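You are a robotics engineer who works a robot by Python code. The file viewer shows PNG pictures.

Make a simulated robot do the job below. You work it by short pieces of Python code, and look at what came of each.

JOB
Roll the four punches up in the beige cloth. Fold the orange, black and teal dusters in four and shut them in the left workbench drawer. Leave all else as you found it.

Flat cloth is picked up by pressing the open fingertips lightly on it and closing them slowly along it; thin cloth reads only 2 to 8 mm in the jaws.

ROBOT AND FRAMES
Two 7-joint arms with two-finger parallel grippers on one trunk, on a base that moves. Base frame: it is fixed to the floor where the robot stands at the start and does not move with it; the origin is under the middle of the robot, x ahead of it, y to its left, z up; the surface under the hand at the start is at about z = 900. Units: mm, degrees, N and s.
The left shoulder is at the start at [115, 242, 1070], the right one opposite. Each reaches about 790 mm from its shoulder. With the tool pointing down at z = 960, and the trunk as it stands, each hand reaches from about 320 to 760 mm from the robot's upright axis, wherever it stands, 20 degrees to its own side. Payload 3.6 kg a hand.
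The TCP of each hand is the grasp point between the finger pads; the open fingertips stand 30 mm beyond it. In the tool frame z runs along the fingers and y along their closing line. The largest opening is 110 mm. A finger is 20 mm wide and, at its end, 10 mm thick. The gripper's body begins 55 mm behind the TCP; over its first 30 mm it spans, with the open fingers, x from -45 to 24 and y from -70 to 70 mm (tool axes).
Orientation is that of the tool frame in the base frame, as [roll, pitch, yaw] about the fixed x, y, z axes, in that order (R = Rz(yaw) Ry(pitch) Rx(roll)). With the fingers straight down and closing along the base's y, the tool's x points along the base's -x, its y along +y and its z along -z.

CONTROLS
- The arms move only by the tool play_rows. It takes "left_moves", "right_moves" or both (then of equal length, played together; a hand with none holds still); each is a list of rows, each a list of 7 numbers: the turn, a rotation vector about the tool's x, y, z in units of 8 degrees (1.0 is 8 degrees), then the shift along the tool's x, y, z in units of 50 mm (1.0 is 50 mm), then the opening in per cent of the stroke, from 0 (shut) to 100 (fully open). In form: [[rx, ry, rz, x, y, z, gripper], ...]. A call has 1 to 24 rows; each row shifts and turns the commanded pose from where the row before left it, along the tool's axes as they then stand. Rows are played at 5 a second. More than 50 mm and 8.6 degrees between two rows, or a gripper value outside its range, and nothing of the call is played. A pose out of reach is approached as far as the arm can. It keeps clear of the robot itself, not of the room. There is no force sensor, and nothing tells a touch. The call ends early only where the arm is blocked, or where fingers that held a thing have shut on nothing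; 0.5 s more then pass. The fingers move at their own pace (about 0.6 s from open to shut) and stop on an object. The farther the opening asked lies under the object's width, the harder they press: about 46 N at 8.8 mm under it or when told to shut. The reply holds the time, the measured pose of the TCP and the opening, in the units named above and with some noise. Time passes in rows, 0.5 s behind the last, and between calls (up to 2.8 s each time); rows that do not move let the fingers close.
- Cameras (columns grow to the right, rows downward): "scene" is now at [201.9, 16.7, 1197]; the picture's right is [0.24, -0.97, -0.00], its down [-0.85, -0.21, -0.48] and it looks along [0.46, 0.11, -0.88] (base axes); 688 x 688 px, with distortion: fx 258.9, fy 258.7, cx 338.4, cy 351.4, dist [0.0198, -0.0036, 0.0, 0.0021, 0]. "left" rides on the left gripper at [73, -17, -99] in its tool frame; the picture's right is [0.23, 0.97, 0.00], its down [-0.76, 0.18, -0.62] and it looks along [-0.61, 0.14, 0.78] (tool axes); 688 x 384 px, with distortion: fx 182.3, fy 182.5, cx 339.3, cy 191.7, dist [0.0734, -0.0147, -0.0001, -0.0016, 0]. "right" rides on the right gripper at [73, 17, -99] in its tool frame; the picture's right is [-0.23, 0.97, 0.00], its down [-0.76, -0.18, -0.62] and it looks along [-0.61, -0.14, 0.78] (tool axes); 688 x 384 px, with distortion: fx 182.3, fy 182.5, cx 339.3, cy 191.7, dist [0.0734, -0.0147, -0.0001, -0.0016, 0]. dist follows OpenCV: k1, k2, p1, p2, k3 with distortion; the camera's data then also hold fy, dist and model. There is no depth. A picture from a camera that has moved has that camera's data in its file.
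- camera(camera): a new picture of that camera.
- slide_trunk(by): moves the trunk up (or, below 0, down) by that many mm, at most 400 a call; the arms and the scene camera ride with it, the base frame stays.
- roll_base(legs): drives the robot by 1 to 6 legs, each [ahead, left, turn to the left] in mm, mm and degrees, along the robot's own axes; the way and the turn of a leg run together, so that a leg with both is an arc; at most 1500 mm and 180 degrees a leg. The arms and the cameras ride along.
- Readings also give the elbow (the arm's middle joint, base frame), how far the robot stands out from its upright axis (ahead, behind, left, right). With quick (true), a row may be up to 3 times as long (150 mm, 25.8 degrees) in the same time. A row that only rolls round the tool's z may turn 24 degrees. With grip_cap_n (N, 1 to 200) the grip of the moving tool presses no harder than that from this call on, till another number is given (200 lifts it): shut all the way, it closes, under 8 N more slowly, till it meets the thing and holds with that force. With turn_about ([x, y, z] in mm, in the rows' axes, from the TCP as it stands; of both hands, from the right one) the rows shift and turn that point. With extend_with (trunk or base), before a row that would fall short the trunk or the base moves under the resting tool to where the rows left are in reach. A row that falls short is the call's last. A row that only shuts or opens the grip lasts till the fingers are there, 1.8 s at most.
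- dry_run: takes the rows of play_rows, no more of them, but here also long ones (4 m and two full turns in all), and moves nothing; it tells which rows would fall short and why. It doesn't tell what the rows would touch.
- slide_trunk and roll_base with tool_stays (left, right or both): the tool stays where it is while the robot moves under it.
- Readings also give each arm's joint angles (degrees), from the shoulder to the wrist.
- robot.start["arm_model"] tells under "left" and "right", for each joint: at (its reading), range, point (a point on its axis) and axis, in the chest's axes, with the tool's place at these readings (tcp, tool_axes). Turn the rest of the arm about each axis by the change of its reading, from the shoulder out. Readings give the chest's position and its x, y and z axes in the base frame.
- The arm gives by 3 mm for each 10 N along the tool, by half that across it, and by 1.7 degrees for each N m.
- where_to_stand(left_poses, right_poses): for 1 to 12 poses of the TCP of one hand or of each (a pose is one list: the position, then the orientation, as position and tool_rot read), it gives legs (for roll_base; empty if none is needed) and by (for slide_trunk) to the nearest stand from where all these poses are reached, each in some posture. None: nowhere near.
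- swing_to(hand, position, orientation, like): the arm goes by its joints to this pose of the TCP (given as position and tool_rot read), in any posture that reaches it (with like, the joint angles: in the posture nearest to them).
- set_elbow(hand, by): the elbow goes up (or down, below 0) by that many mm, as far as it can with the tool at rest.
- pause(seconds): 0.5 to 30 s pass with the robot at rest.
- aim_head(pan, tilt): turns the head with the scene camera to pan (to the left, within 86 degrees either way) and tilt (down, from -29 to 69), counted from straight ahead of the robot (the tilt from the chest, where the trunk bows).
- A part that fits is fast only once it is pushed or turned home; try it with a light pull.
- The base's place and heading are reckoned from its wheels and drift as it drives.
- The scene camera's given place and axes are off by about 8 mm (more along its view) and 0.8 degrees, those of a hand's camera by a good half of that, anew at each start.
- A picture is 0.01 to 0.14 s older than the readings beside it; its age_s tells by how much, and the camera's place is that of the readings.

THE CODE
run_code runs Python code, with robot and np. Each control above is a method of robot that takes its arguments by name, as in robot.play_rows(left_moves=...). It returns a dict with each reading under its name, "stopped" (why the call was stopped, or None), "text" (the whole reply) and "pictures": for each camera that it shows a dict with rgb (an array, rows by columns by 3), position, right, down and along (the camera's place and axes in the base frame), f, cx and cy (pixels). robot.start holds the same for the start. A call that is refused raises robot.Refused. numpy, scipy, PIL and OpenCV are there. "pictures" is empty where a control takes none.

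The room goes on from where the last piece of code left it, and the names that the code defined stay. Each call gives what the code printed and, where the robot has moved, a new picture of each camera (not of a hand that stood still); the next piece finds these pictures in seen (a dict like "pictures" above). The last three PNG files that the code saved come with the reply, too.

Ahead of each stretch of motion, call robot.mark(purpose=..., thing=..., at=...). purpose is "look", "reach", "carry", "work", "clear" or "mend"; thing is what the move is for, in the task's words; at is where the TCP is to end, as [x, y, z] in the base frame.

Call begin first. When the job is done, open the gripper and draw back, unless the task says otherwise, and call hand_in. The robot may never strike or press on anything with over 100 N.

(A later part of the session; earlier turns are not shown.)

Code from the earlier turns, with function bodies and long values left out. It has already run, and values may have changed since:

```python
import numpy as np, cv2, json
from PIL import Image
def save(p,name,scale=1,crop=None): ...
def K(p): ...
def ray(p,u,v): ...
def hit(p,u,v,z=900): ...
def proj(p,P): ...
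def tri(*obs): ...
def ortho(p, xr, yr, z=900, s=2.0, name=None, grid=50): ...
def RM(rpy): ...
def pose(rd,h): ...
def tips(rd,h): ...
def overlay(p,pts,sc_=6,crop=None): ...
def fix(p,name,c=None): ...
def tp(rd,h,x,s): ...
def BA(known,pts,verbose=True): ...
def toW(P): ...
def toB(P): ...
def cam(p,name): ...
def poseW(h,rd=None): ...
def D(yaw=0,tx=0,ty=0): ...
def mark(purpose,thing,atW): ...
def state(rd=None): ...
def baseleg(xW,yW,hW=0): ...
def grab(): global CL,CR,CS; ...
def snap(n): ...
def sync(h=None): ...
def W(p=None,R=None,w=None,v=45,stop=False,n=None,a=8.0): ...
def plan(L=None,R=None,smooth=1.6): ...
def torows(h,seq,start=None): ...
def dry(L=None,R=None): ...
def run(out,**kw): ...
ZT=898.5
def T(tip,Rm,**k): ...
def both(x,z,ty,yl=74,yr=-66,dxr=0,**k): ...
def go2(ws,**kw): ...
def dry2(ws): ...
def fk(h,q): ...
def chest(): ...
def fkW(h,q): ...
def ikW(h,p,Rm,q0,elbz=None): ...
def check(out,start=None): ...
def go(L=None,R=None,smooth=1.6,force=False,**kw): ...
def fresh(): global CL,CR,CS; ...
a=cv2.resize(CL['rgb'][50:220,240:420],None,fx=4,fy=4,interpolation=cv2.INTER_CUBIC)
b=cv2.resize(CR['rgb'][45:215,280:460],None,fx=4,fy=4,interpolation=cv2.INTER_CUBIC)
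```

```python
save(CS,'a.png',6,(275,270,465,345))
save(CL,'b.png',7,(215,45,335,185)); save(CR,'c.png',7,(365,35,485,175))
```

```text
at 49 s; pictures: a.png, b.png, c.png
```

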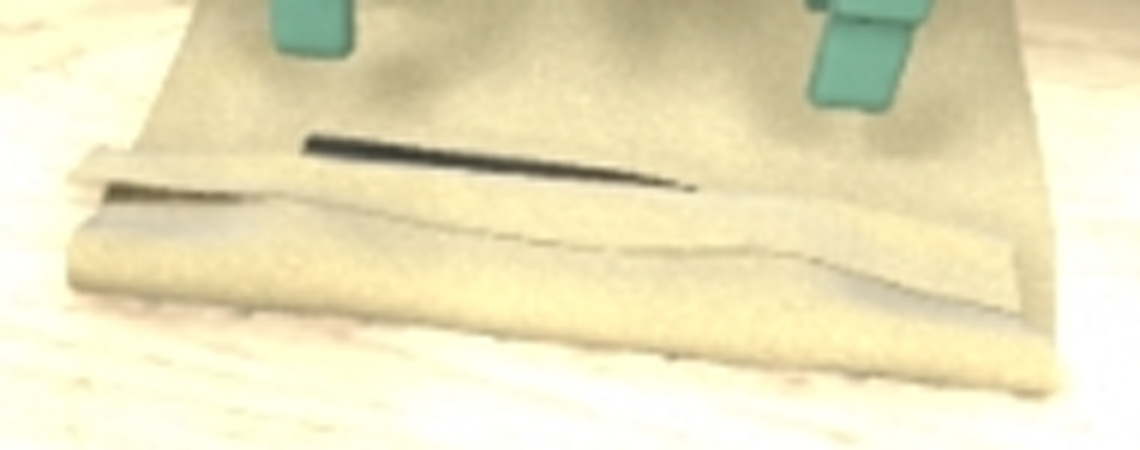

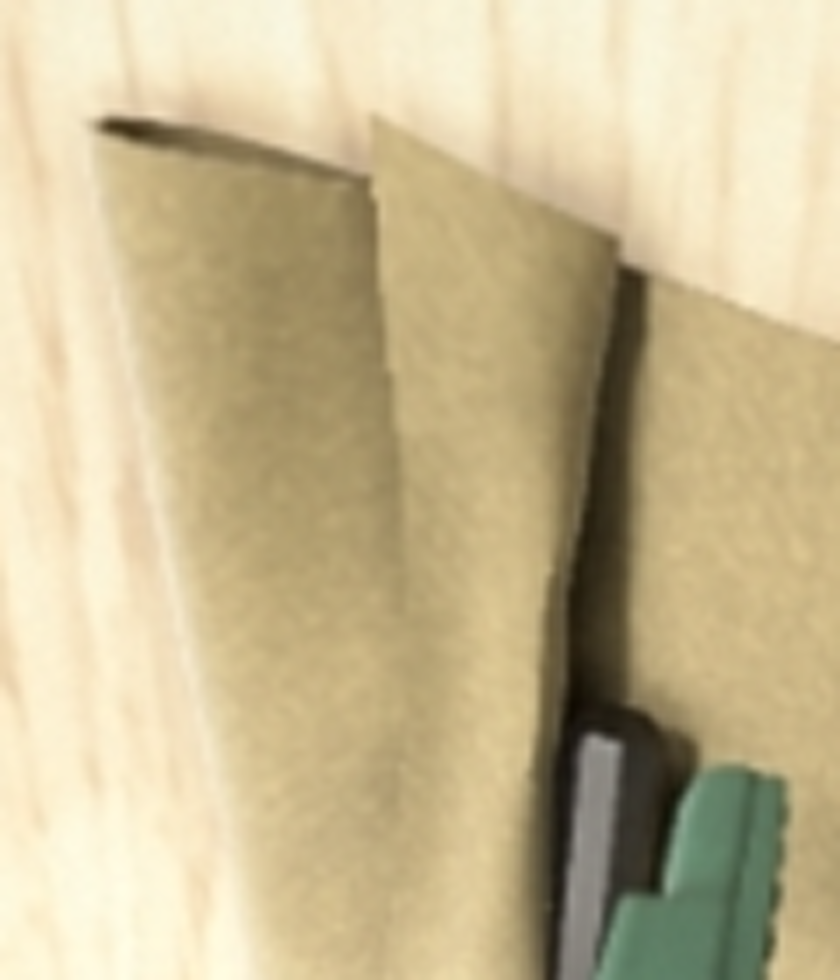

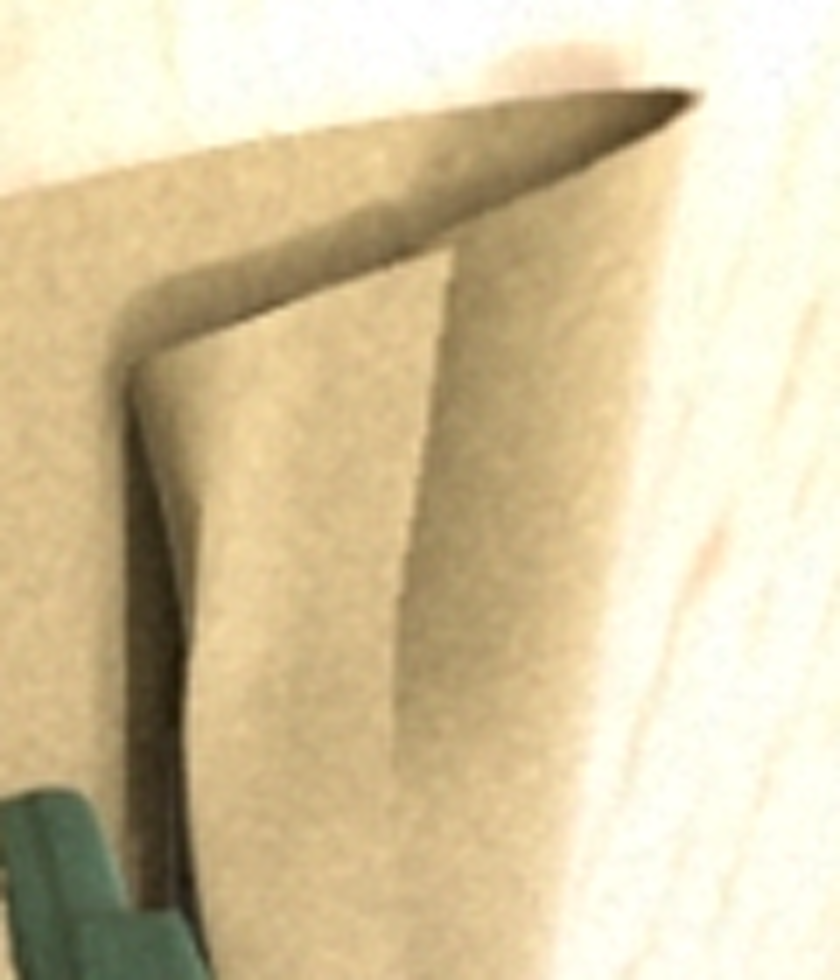

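```python
print(tri((CS,285.8,299.5),(CL,267.8,61)),tri((CS,291.2,294),(CL,303,78.8)))
print(tri((CS,444.2,321.5),(CR,429.2,69.5)),tri((CS,442.3,310),(CR,383,87.6)))
print('black head',tri((CS,326.5,293),(CL,300,148)))
for z in(903,908,914): print(z,hit(CL,267.8,61,z).round(),hit(CL,303,78.8,z).round(),hit(CR,429.2,69.5,z+2.5).round(),hit(CR,383,87.6,z+2.5).round())
```

```text
(array([488.9, 129.5, 911. ]), [1.8, 1.8]) (array([509.5, 125.7, 903.9]), [0.2, 0.2])
(array([ 479.6, -109.6,  910.5]), [0.7, 0.7]) (array([ 508. , -108.3,  905.6]), [1.7, 1.7])
black head (array([513.1,  71.8, 907.6]), [3.7, 3.7])
903 [485. 130. 903.] [509. 126. 903.] [ 477. -109.  906.] [ 509. -107.  906.]
908 [487. 131. 908.] [510. 127. 908.] [ 479. -110.  910.] [ 510. -108.  910.]
914 [489. 132. 914.] [512. 128. 914.] [ 482. -111.  916.] [ 511. -109.  916.]
at 49 s; pictures: none, as the robot has not moved
```

```python
def farc(h,c,ty,w,**k):
    "place the outer tip corner of the far finger at c"
    Rm=D(-90 if h=='left' else 90,0,ty); d=np.array([np.cos(np.radians(ty)),0,-np.sin(np.radians(ty))])
    return T(np.array(c,float)-d*(w/2+9),Rm,w=w,**k)
mark('work','hem of the beige cloth',[500,110,938])
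Lw=[farc('left',[520,104,934],13,44,v=30),farc('left',[496,110,920],15,44,v=20),farc('left',[496,110,907],15,44,v=12),farc('left',[496,110,900.5],15,44,v=6,stop=True),farc('left',[524,110,900.5],15,44,v=8)]
Rw=[farc('right',[512,-92,936],13,44,v=30),farc('right',[487,-97,923],15,44,v=20),farc('right',[487,-97,910],15,44,v=12),farc('right',[487,-97,903],15,44,v=6,stop=True),farc('right',[525,-97,903],15,44,v=8)]
go(L=Lw,R=Rw)
fresh()
def hands(name='a.png',cl=(250,80,450,250),cr=(240,80,440,250),s=3.6):
    a=cv2.resize(CL['rgb'][cl[1]:cl[3],cl[0]:cl[2]],None,fx=s,fy=s,interpolation=cv2.INTER_CUBIC); b=cv2.resize(CR['rgb'][cr[1]:cr[3],cr[0]:cr[2]],None,fx=s,fy=s,interpolation=cv2.INTER_CUBIC)
    Image.fromarray(np.hstack([a,b])).save(name)
hands(); save(CS,'b.png',6,(275,260,465,345))
```

```text
left [501.4 109.7 939. ] err [-0.4 -0.3  1.5] rot 0.0 w 44.9 rows 11 q [113, 28, -92, 94, 152, -121, 18]
right [500.3 -96.9 942.3] err [-2.6  0.1  2.3] rot 0.4 w 44.5 rows 11 q [111, 24, -88, 91, -115, 125, 114]
at 51 s; pictures: scene, right, left, a.png, b.png
```

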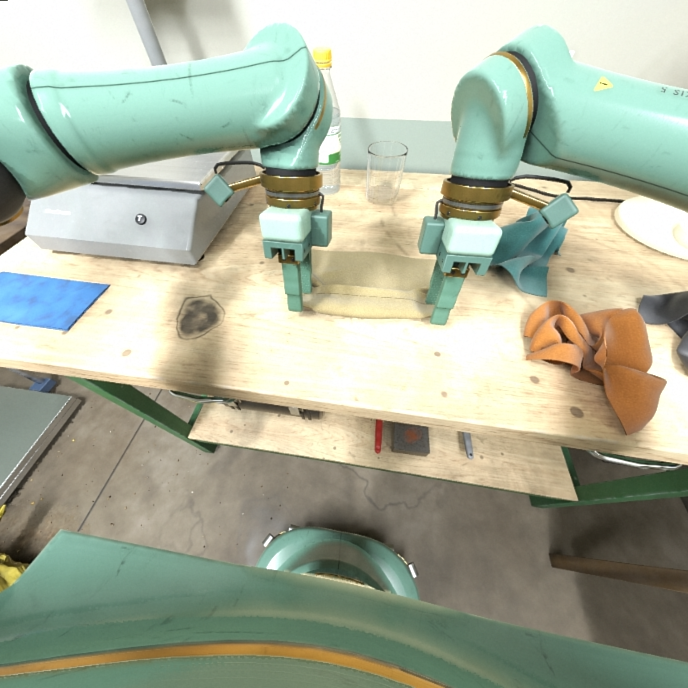

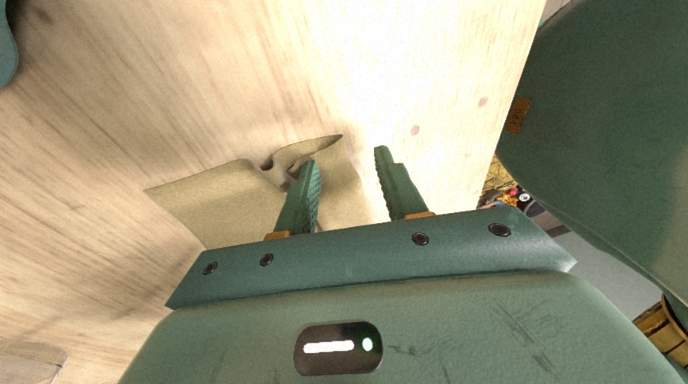

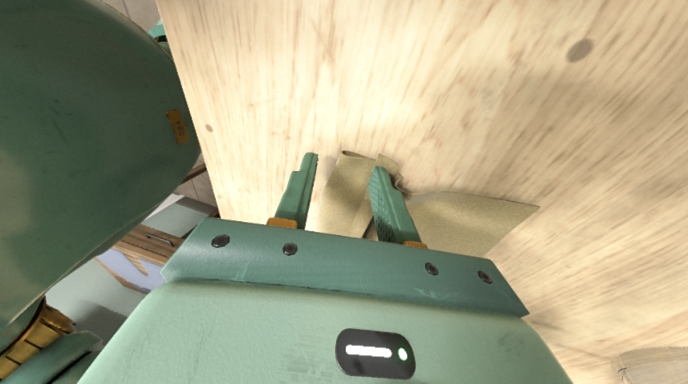

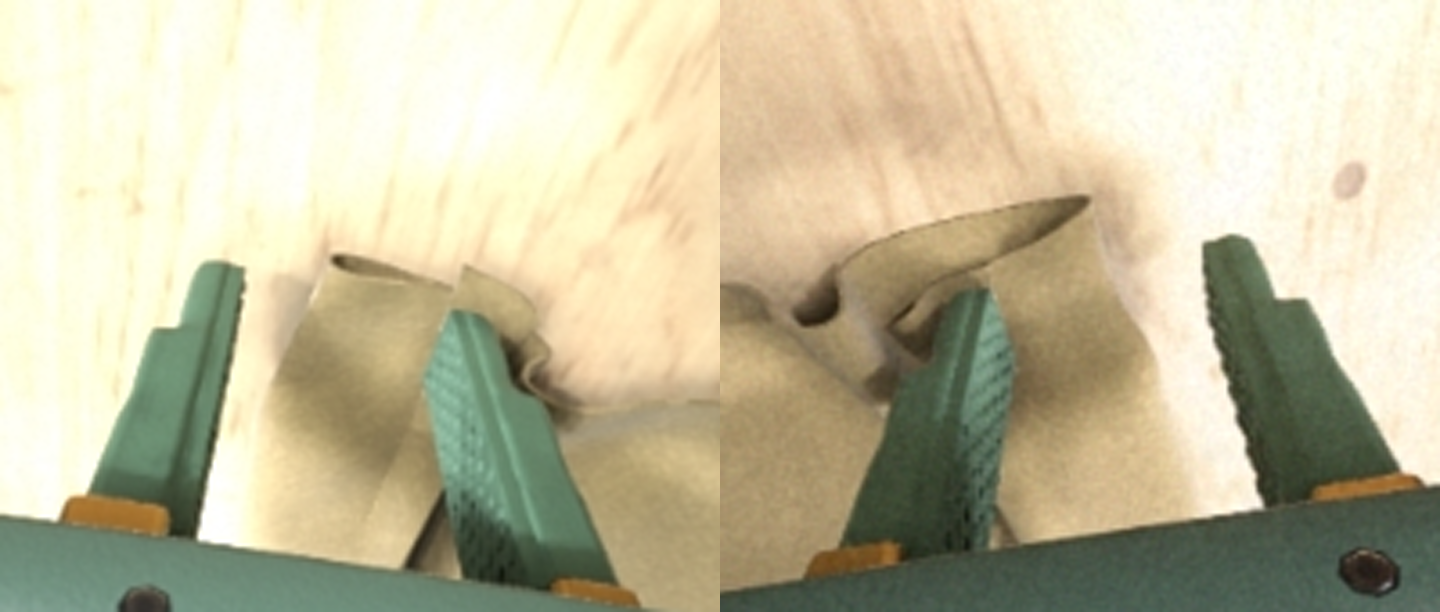

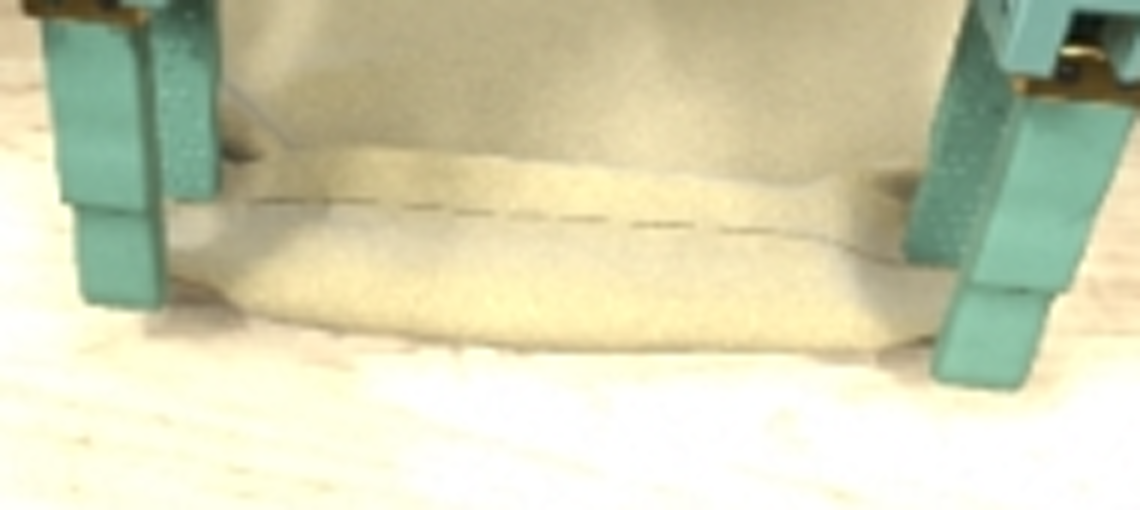

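```python
mark('mend','beige cloth',[480,110,965])
Lw=[farc('left',[502,112,900.8],15,44,v=8,stop=True),farc('left',[506,108,935],10,44,v=20)]
Rw=[farc('right',[494,-99,903.5],15,44,v=8,stop=True),farc('right',[500,-96,938],10,44,v=20)]
go(L=Lw,R=Rw)
fresh()
hands(); save(CS,'b.png',6,(275,245,465,345)); ortho(CS,(420,700),(-150,150),ZT+6,3.5,'c.png',grid=20)
```

```text
left [481.2 107.9 970.4] err [ 0.5 -0.1  0.5] rot 0.2 w 45.1 rows 6 q [117, 31, -89, 102, 152, -121, 24]
right [474.2 -96.2 973.3] err [-0.4 -0.2  0.4] rot 0.4 w 44.9 rows 6 q [114, 27, -84, 101, -116, 126, 122]
at 53 s; pictures: scene, right, left, a.png, b.png, c.png
```

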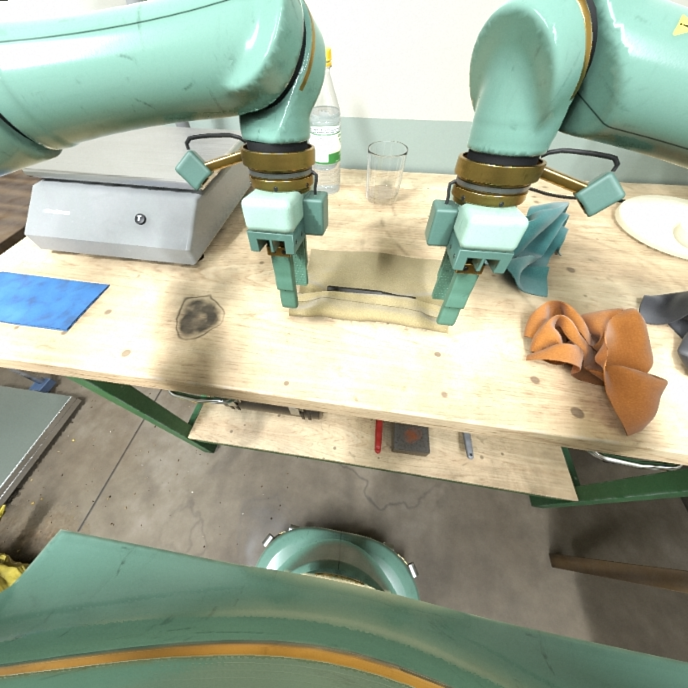

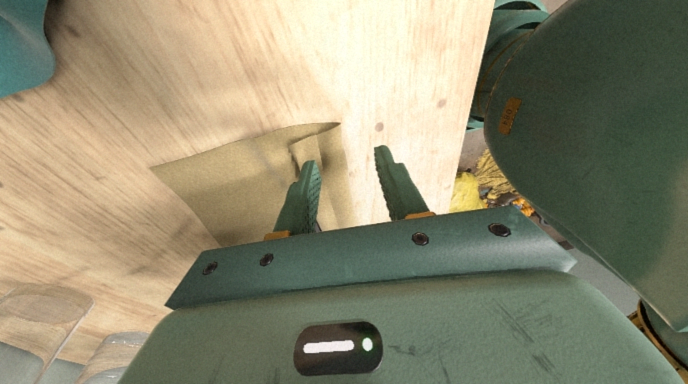

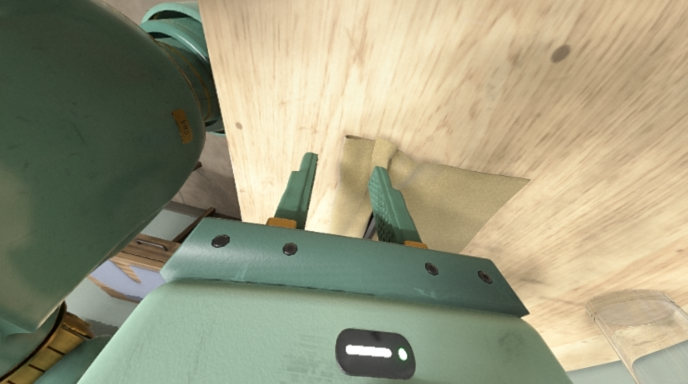

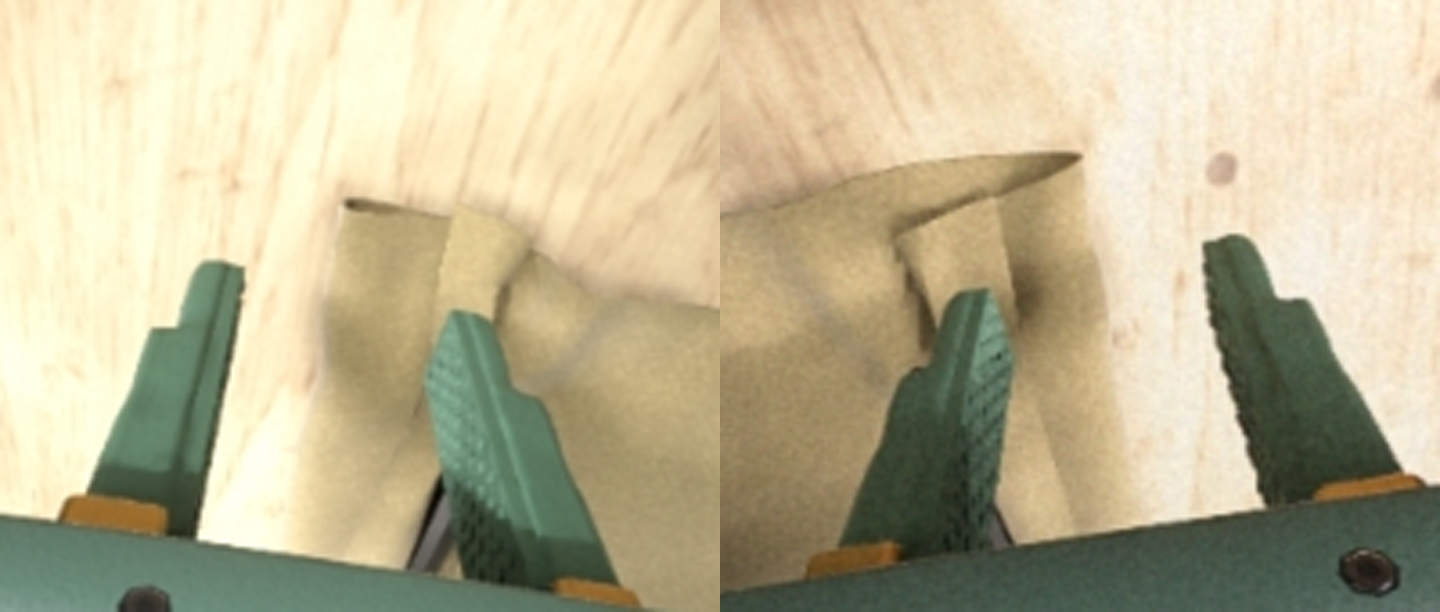

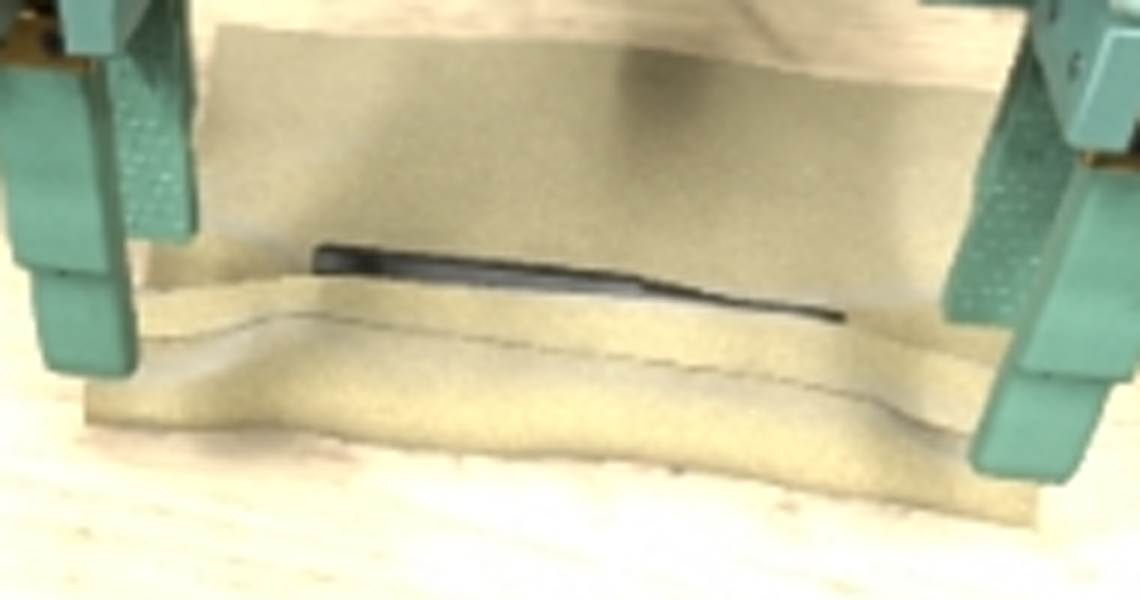

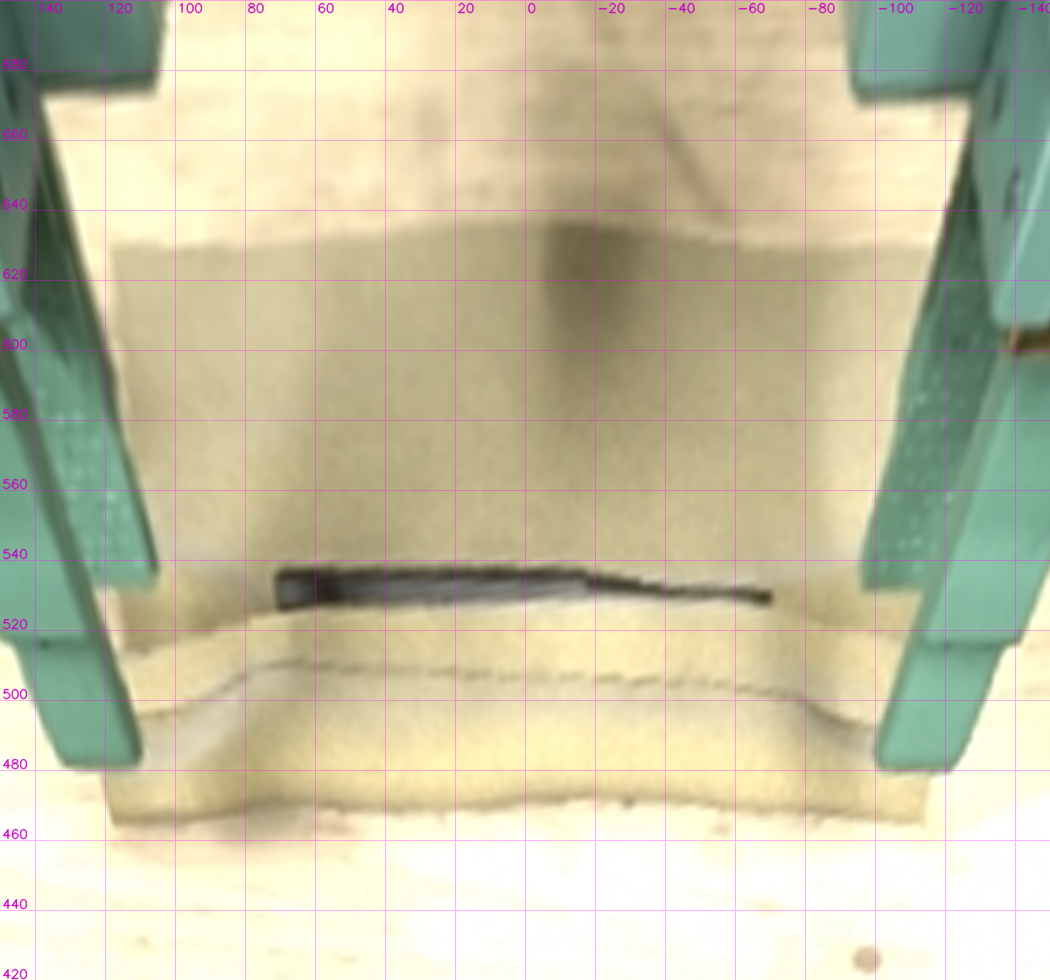

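```python
ortho(CL,(440,560),(50,150),ZT+4,9,'a.png',grid=10)
ortho(CR,(440,560),(-140,-40),ZT+6.5,9,'b.png',grid=10)
```

```text
at 53 s; pictures: a.png, b.png
```

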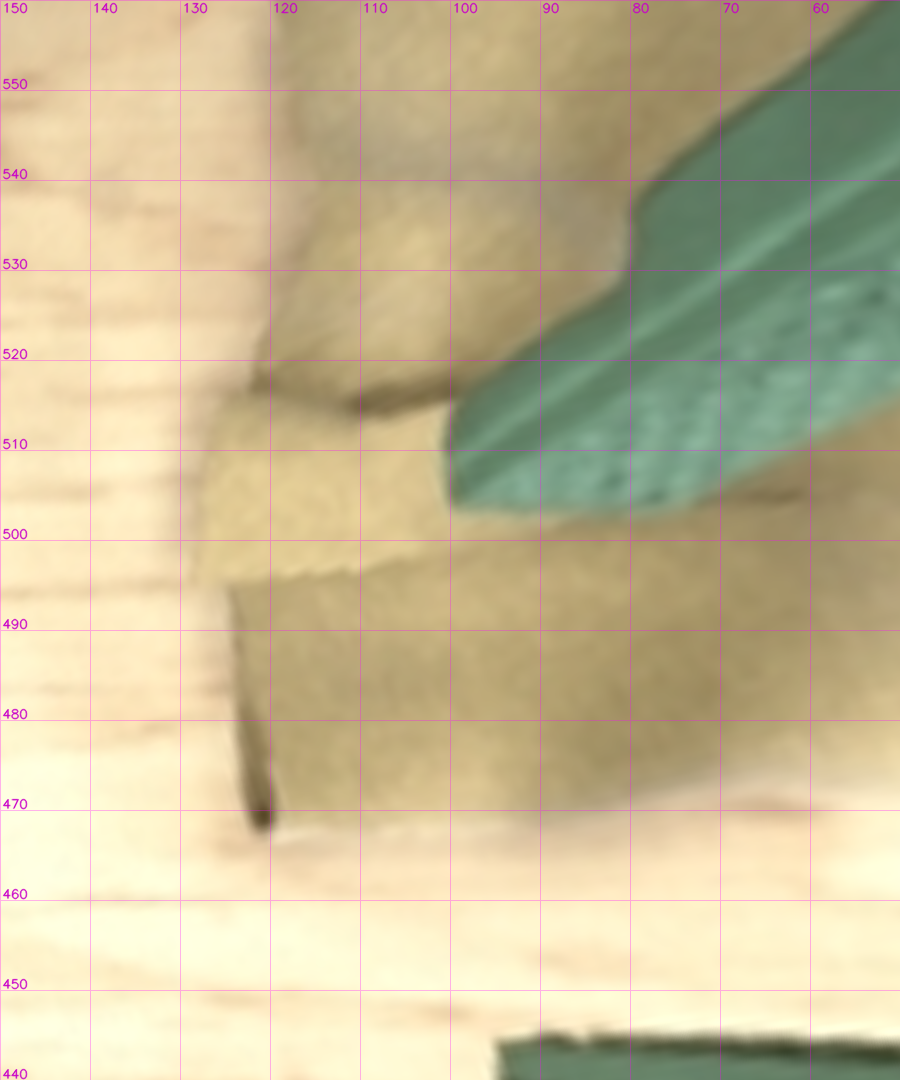

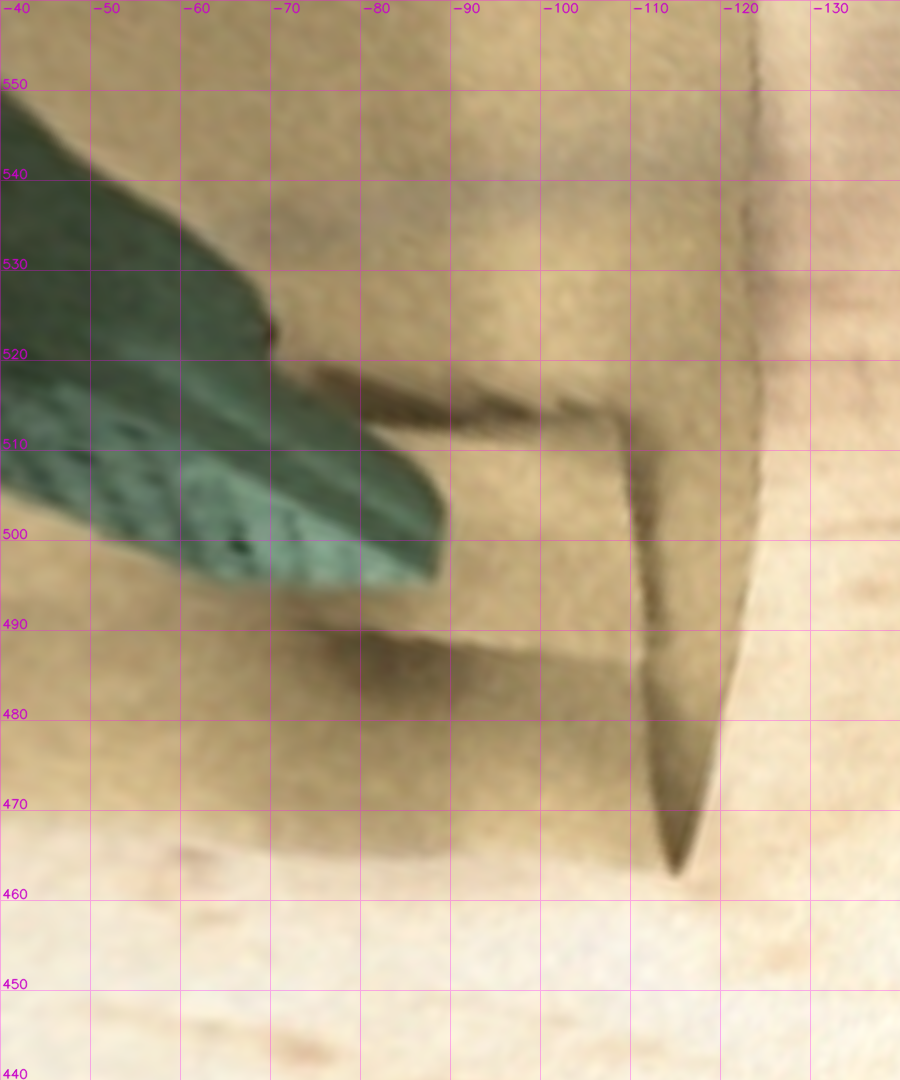

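```python
def nearc(h,c,ty,w,**k):
    "place the inner tip edge of the near finger at c"
    Rm=D(-90 if h=='left' else 90,0,ty); d=np.array([np.cos(np.radians(ty)),0,-np.sin(np.radians(ty))])
    return T(np.array(c,float)+d*(w/2),Rm,w=w,**k)
ln=lambda w:-np.degrees(np.arcsin(1.4/(w+10)))
mark('mend','hem of the beige cloth',[503,108,929])
Lw=[nearc('left',[493,108,915],-3,3,v=15,n=2),nearc('left',[493,108,906],ln(3),3,v=9),nearc('left',[493,108,899],ln(3),3,v=6)]
Rw=[nearc('right',[483,-97,917],-3,3,v=15,n=2),nearc('right',[483,-97,908],ln(3),3,v=9),nearc('right',[483,-97,901.5],ln(3),3,v=6)]
go(L=Lw,R=Rw)
go(L=[nearc('left',[493,108,898.7],ln(w),w,n=1) for w in(8,13,18,22)],R=[nearc('right',[483,-97,901.2],ln(w),w,n=1) for w in(10,17,24,31)],smooth=0.01)
fresh()
hands(cl=(280,90,420,210),cr=(270,90,410,210),s=5); save(CS,'b.png',6,(275,260,465,345))
```

```text
left [490.6 107.8 931.5] err [-0.6 -0.2  2.5] rot 0.4 w 0.8 rows 5 q [111, 34, -87, 114, 127, -113, 27]
right [479.9 -97.8 934.3] err [-1.3 -0.8  2.8] rot 0.5 w 3.4 rows 5 q [110, 30, -85, 114, -129, 116, 134]
left [502.1 108.3 931.4] err [-0.6  0.3  2.2] rot 0.2 w 21.4 rows 4 q [111, 32, -87, 108, 131, -114, 24]
right [495.7 -97.  934.7] err [-1.7  0.   3. ] rot 0.3 w 31.3 rows 4 q [110, 29, -85, 107, -126, 117, 129]
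at 56 s; pictures: scene, right, left, a.png, b.png
```

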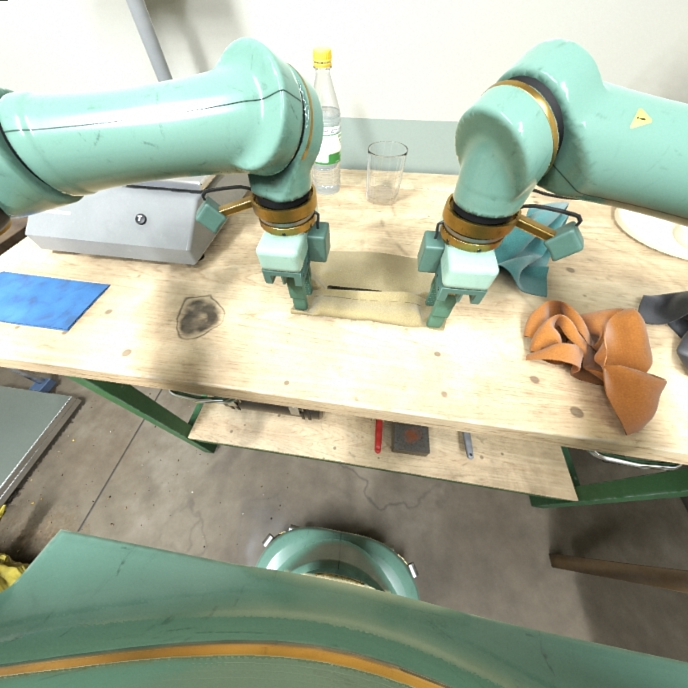

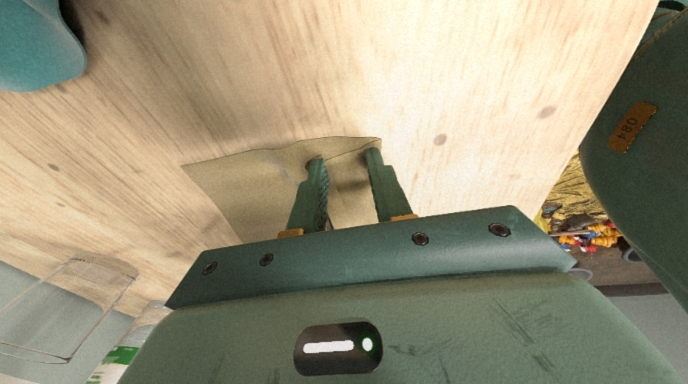

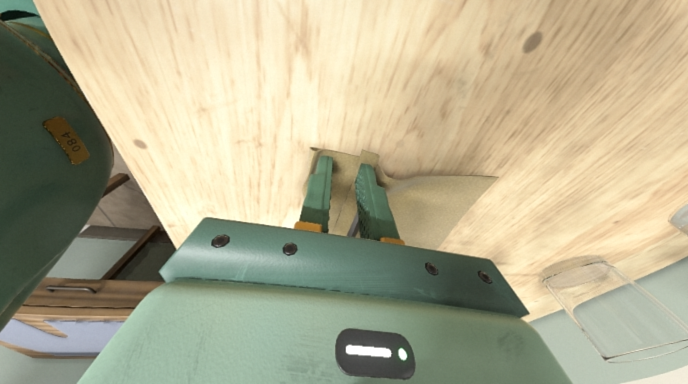

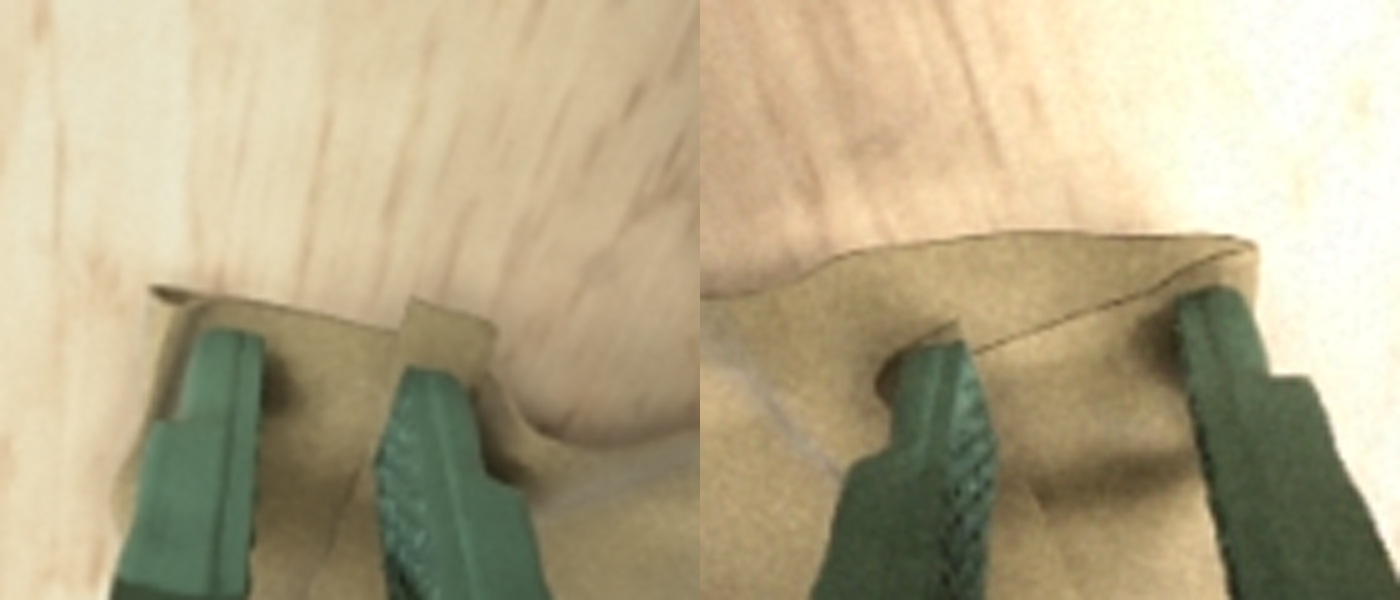

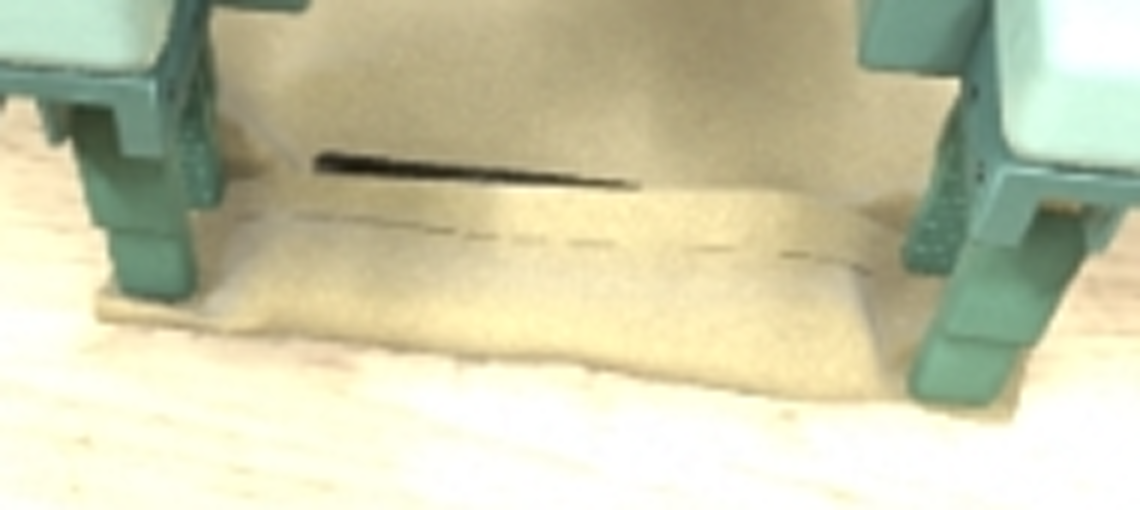

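```python
ln2=lambda w,d:-np.degrees(np.arcsin(d/(w+10)))
go(L=[nearc('left',[493,108,898.5],ln2(w,d),w,n=1) for w,d in((27,1.7),(32,1.8),(37,1.8),(42,2.2))],R=[nearc('right',[483,-97,901.2],ln2(w,d),w,n=1) for w,d in((37,1.5),(43,1.6),(49,1.7),(55,2.2))],smooth=0.01)
fresh()
hands(cl=(280,90,420,210),cr=(270,90,410,210),s=5); save(CS,'b.png',6,(275,260,465,345))
```

```text
left [511.7 108.4 931.7] err [-1.   0.4  2.3] rot 0.4 w 42.0 rows 4 q [110, 32, -87, 105, 132, -115, 22]
right [508.  -97.6 934.8] err [-1.5 -0.6  2.7] rot 0.5 w 54.8 rows 4 q [110, 28, -86, 104, -125, 117, 126]
at 57 s; pictures: scene, right, left, a.png, b.png
```

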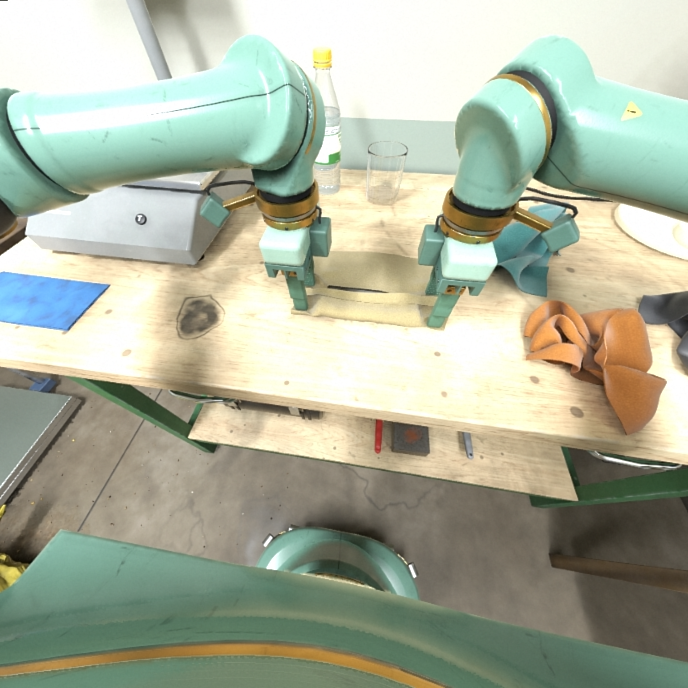

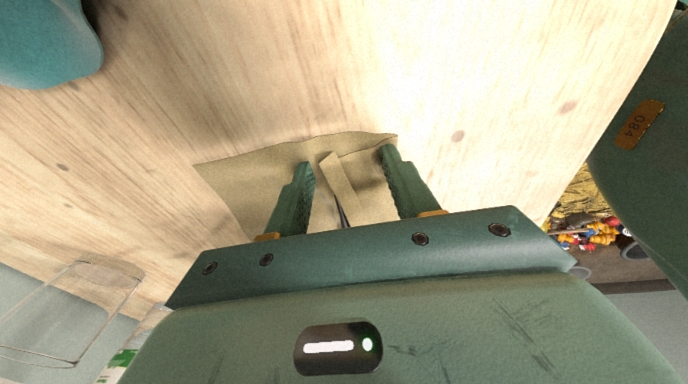

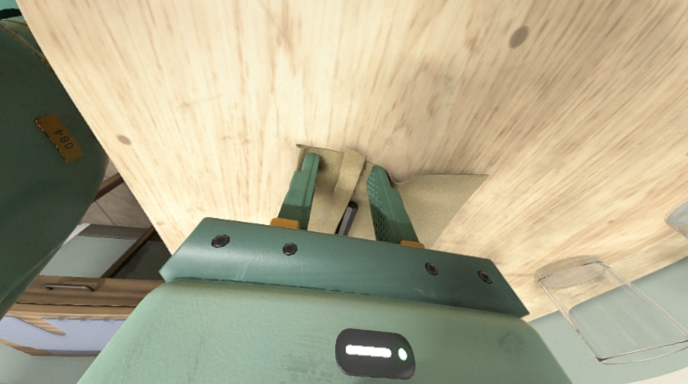

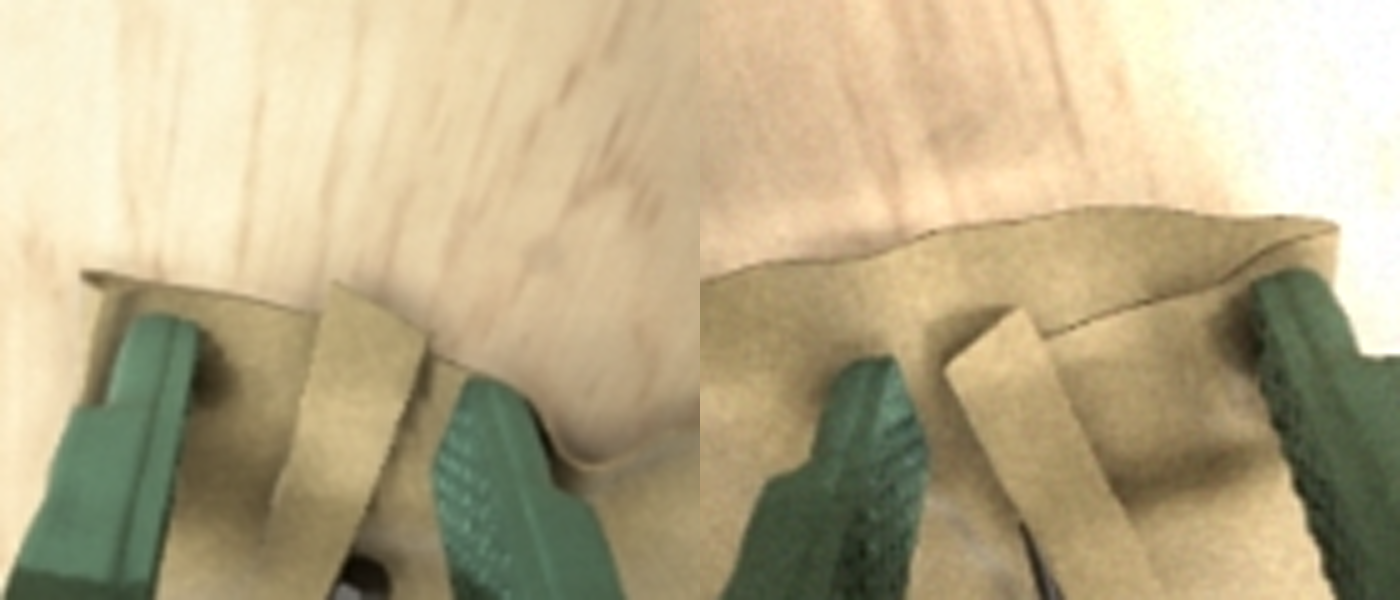

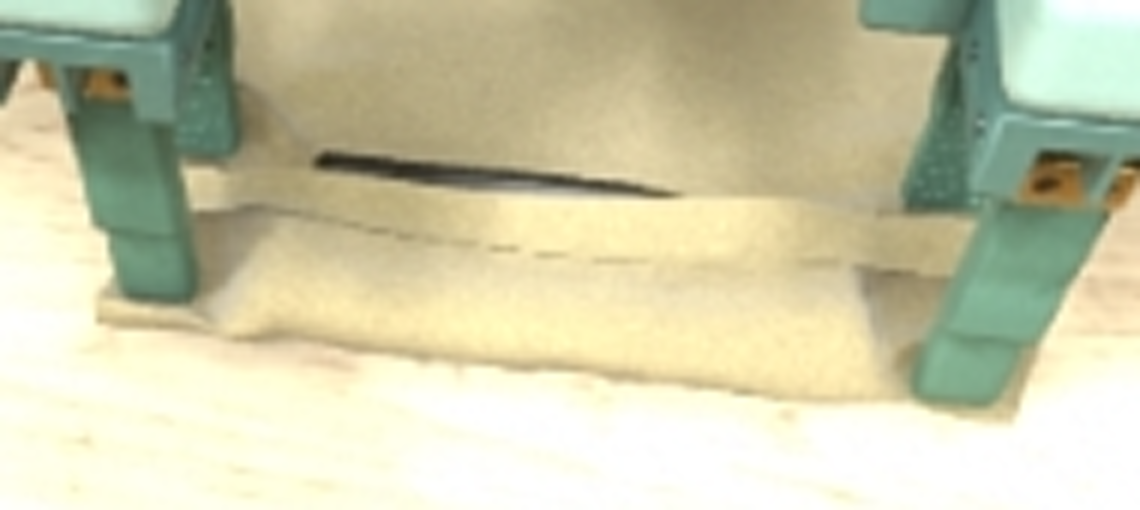

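```python
def lineplane(p1,uv,p2,a,b,off=np.zeros(3)):
    o,d=ray(p1,*uv); o=o+off; o2,d1=ray(p2,*a); _,d2=ray(p2,*b); n=np.cross(d1,d2)
    return (o+d*((o2-o)@n)/(d@n)).round(1)
zs=lambda u,v:(u/6+275-.5,v/6+260-.5); zl=lambda u,v:(u/5+280-.5,v/5+90-.5); zr=lambda u,v:((u-700)/5+270-.5,v/5+90-.5)
SL=np.array([5,2,0.]); SR=np.array([0,-1,2.])
print('R edge',lineplane(CS,zs(940,275),CR,zr(1022,307),zr(1160,590),SR),'crease',lineplane(CS,zs(940,213),CR,zr(947,370),zr(1040,550),SR))
print('L edge',lineplane(CS,zs(205,213),CL,zl(333,282),zl(272,520),SL),'crease',lineplane(CS,zs(205,168),CL,zl(428,335),zl(350,550),SL))
print('check L finger', tri((CS,*zs(195,300)),(CL,*zl(195,322))))
save(CS,'a.png',12,(285,275,335,320)); save(CS,'b.png',12,(405,280,455,335))
```

```text
R edge [510.5 -93.8 911.3] crease [522.  -91.4 921.2]
L edge [508.   96.9 911.9] crease [521.8  99.6 914.4]
check L finger (array([494.4, 103.1, 882. ]), [5.5, 5.5])
at 57 s; pictures: a.png, b.png
```

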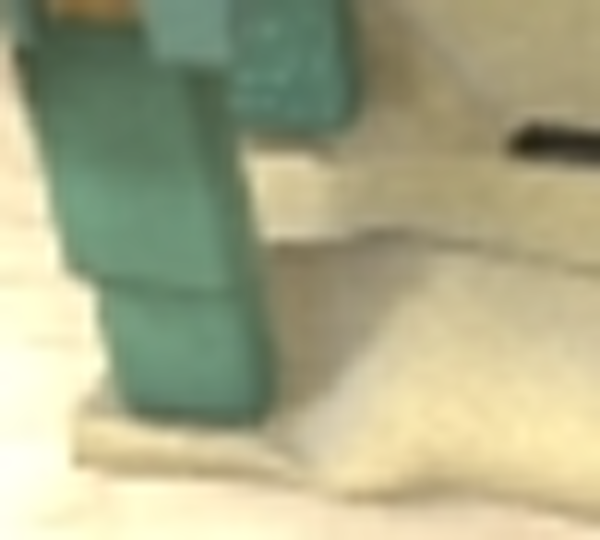

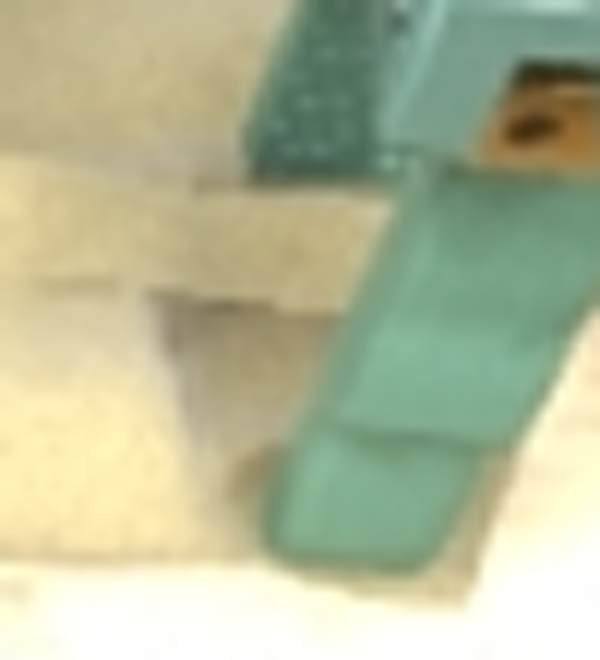

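```python
mark('mend','hem of the beige cloth',[527,106,933])
go(L=[nearc('left',[494,107,903],-1,41,n=1),nearc('left',[503,106,903],0,32,n=1),nearc('left',[511,106,903],0,24,n=1),nearc('left',[518,106,903],0,17,n=1)],
   R=[nearc('right',[485,-96,906],-1,53,n=1),nearc('right',[497,-95,906],0,41,n=1),nearc('right',[508,-95,906],0,29,n=1),nearc('right',[518,-95,906],0,18,n=1)],smooth=0.01)
fresh()
hands(cl=(280,90,420,210),cr=(270,90,410,210),s=5); save(CS,'b.png',6,(275,260,465,345))
```

```text
left [526.5 106.2 933.1] err [-0.   0.2  0.1] rot 0.1 w 15.0 rows 4 q [111, 30, -87, 100, 134, -116, 20]
right [526.5 -95.1 936.8] err [-0.5 -0.1  0.8] rot 0.4 w 21.8 rows 4 q [111, 26, -87, 98, -124, 117, 122]
at 59 s; pictures: scene, right, left, a.png, b.png
```

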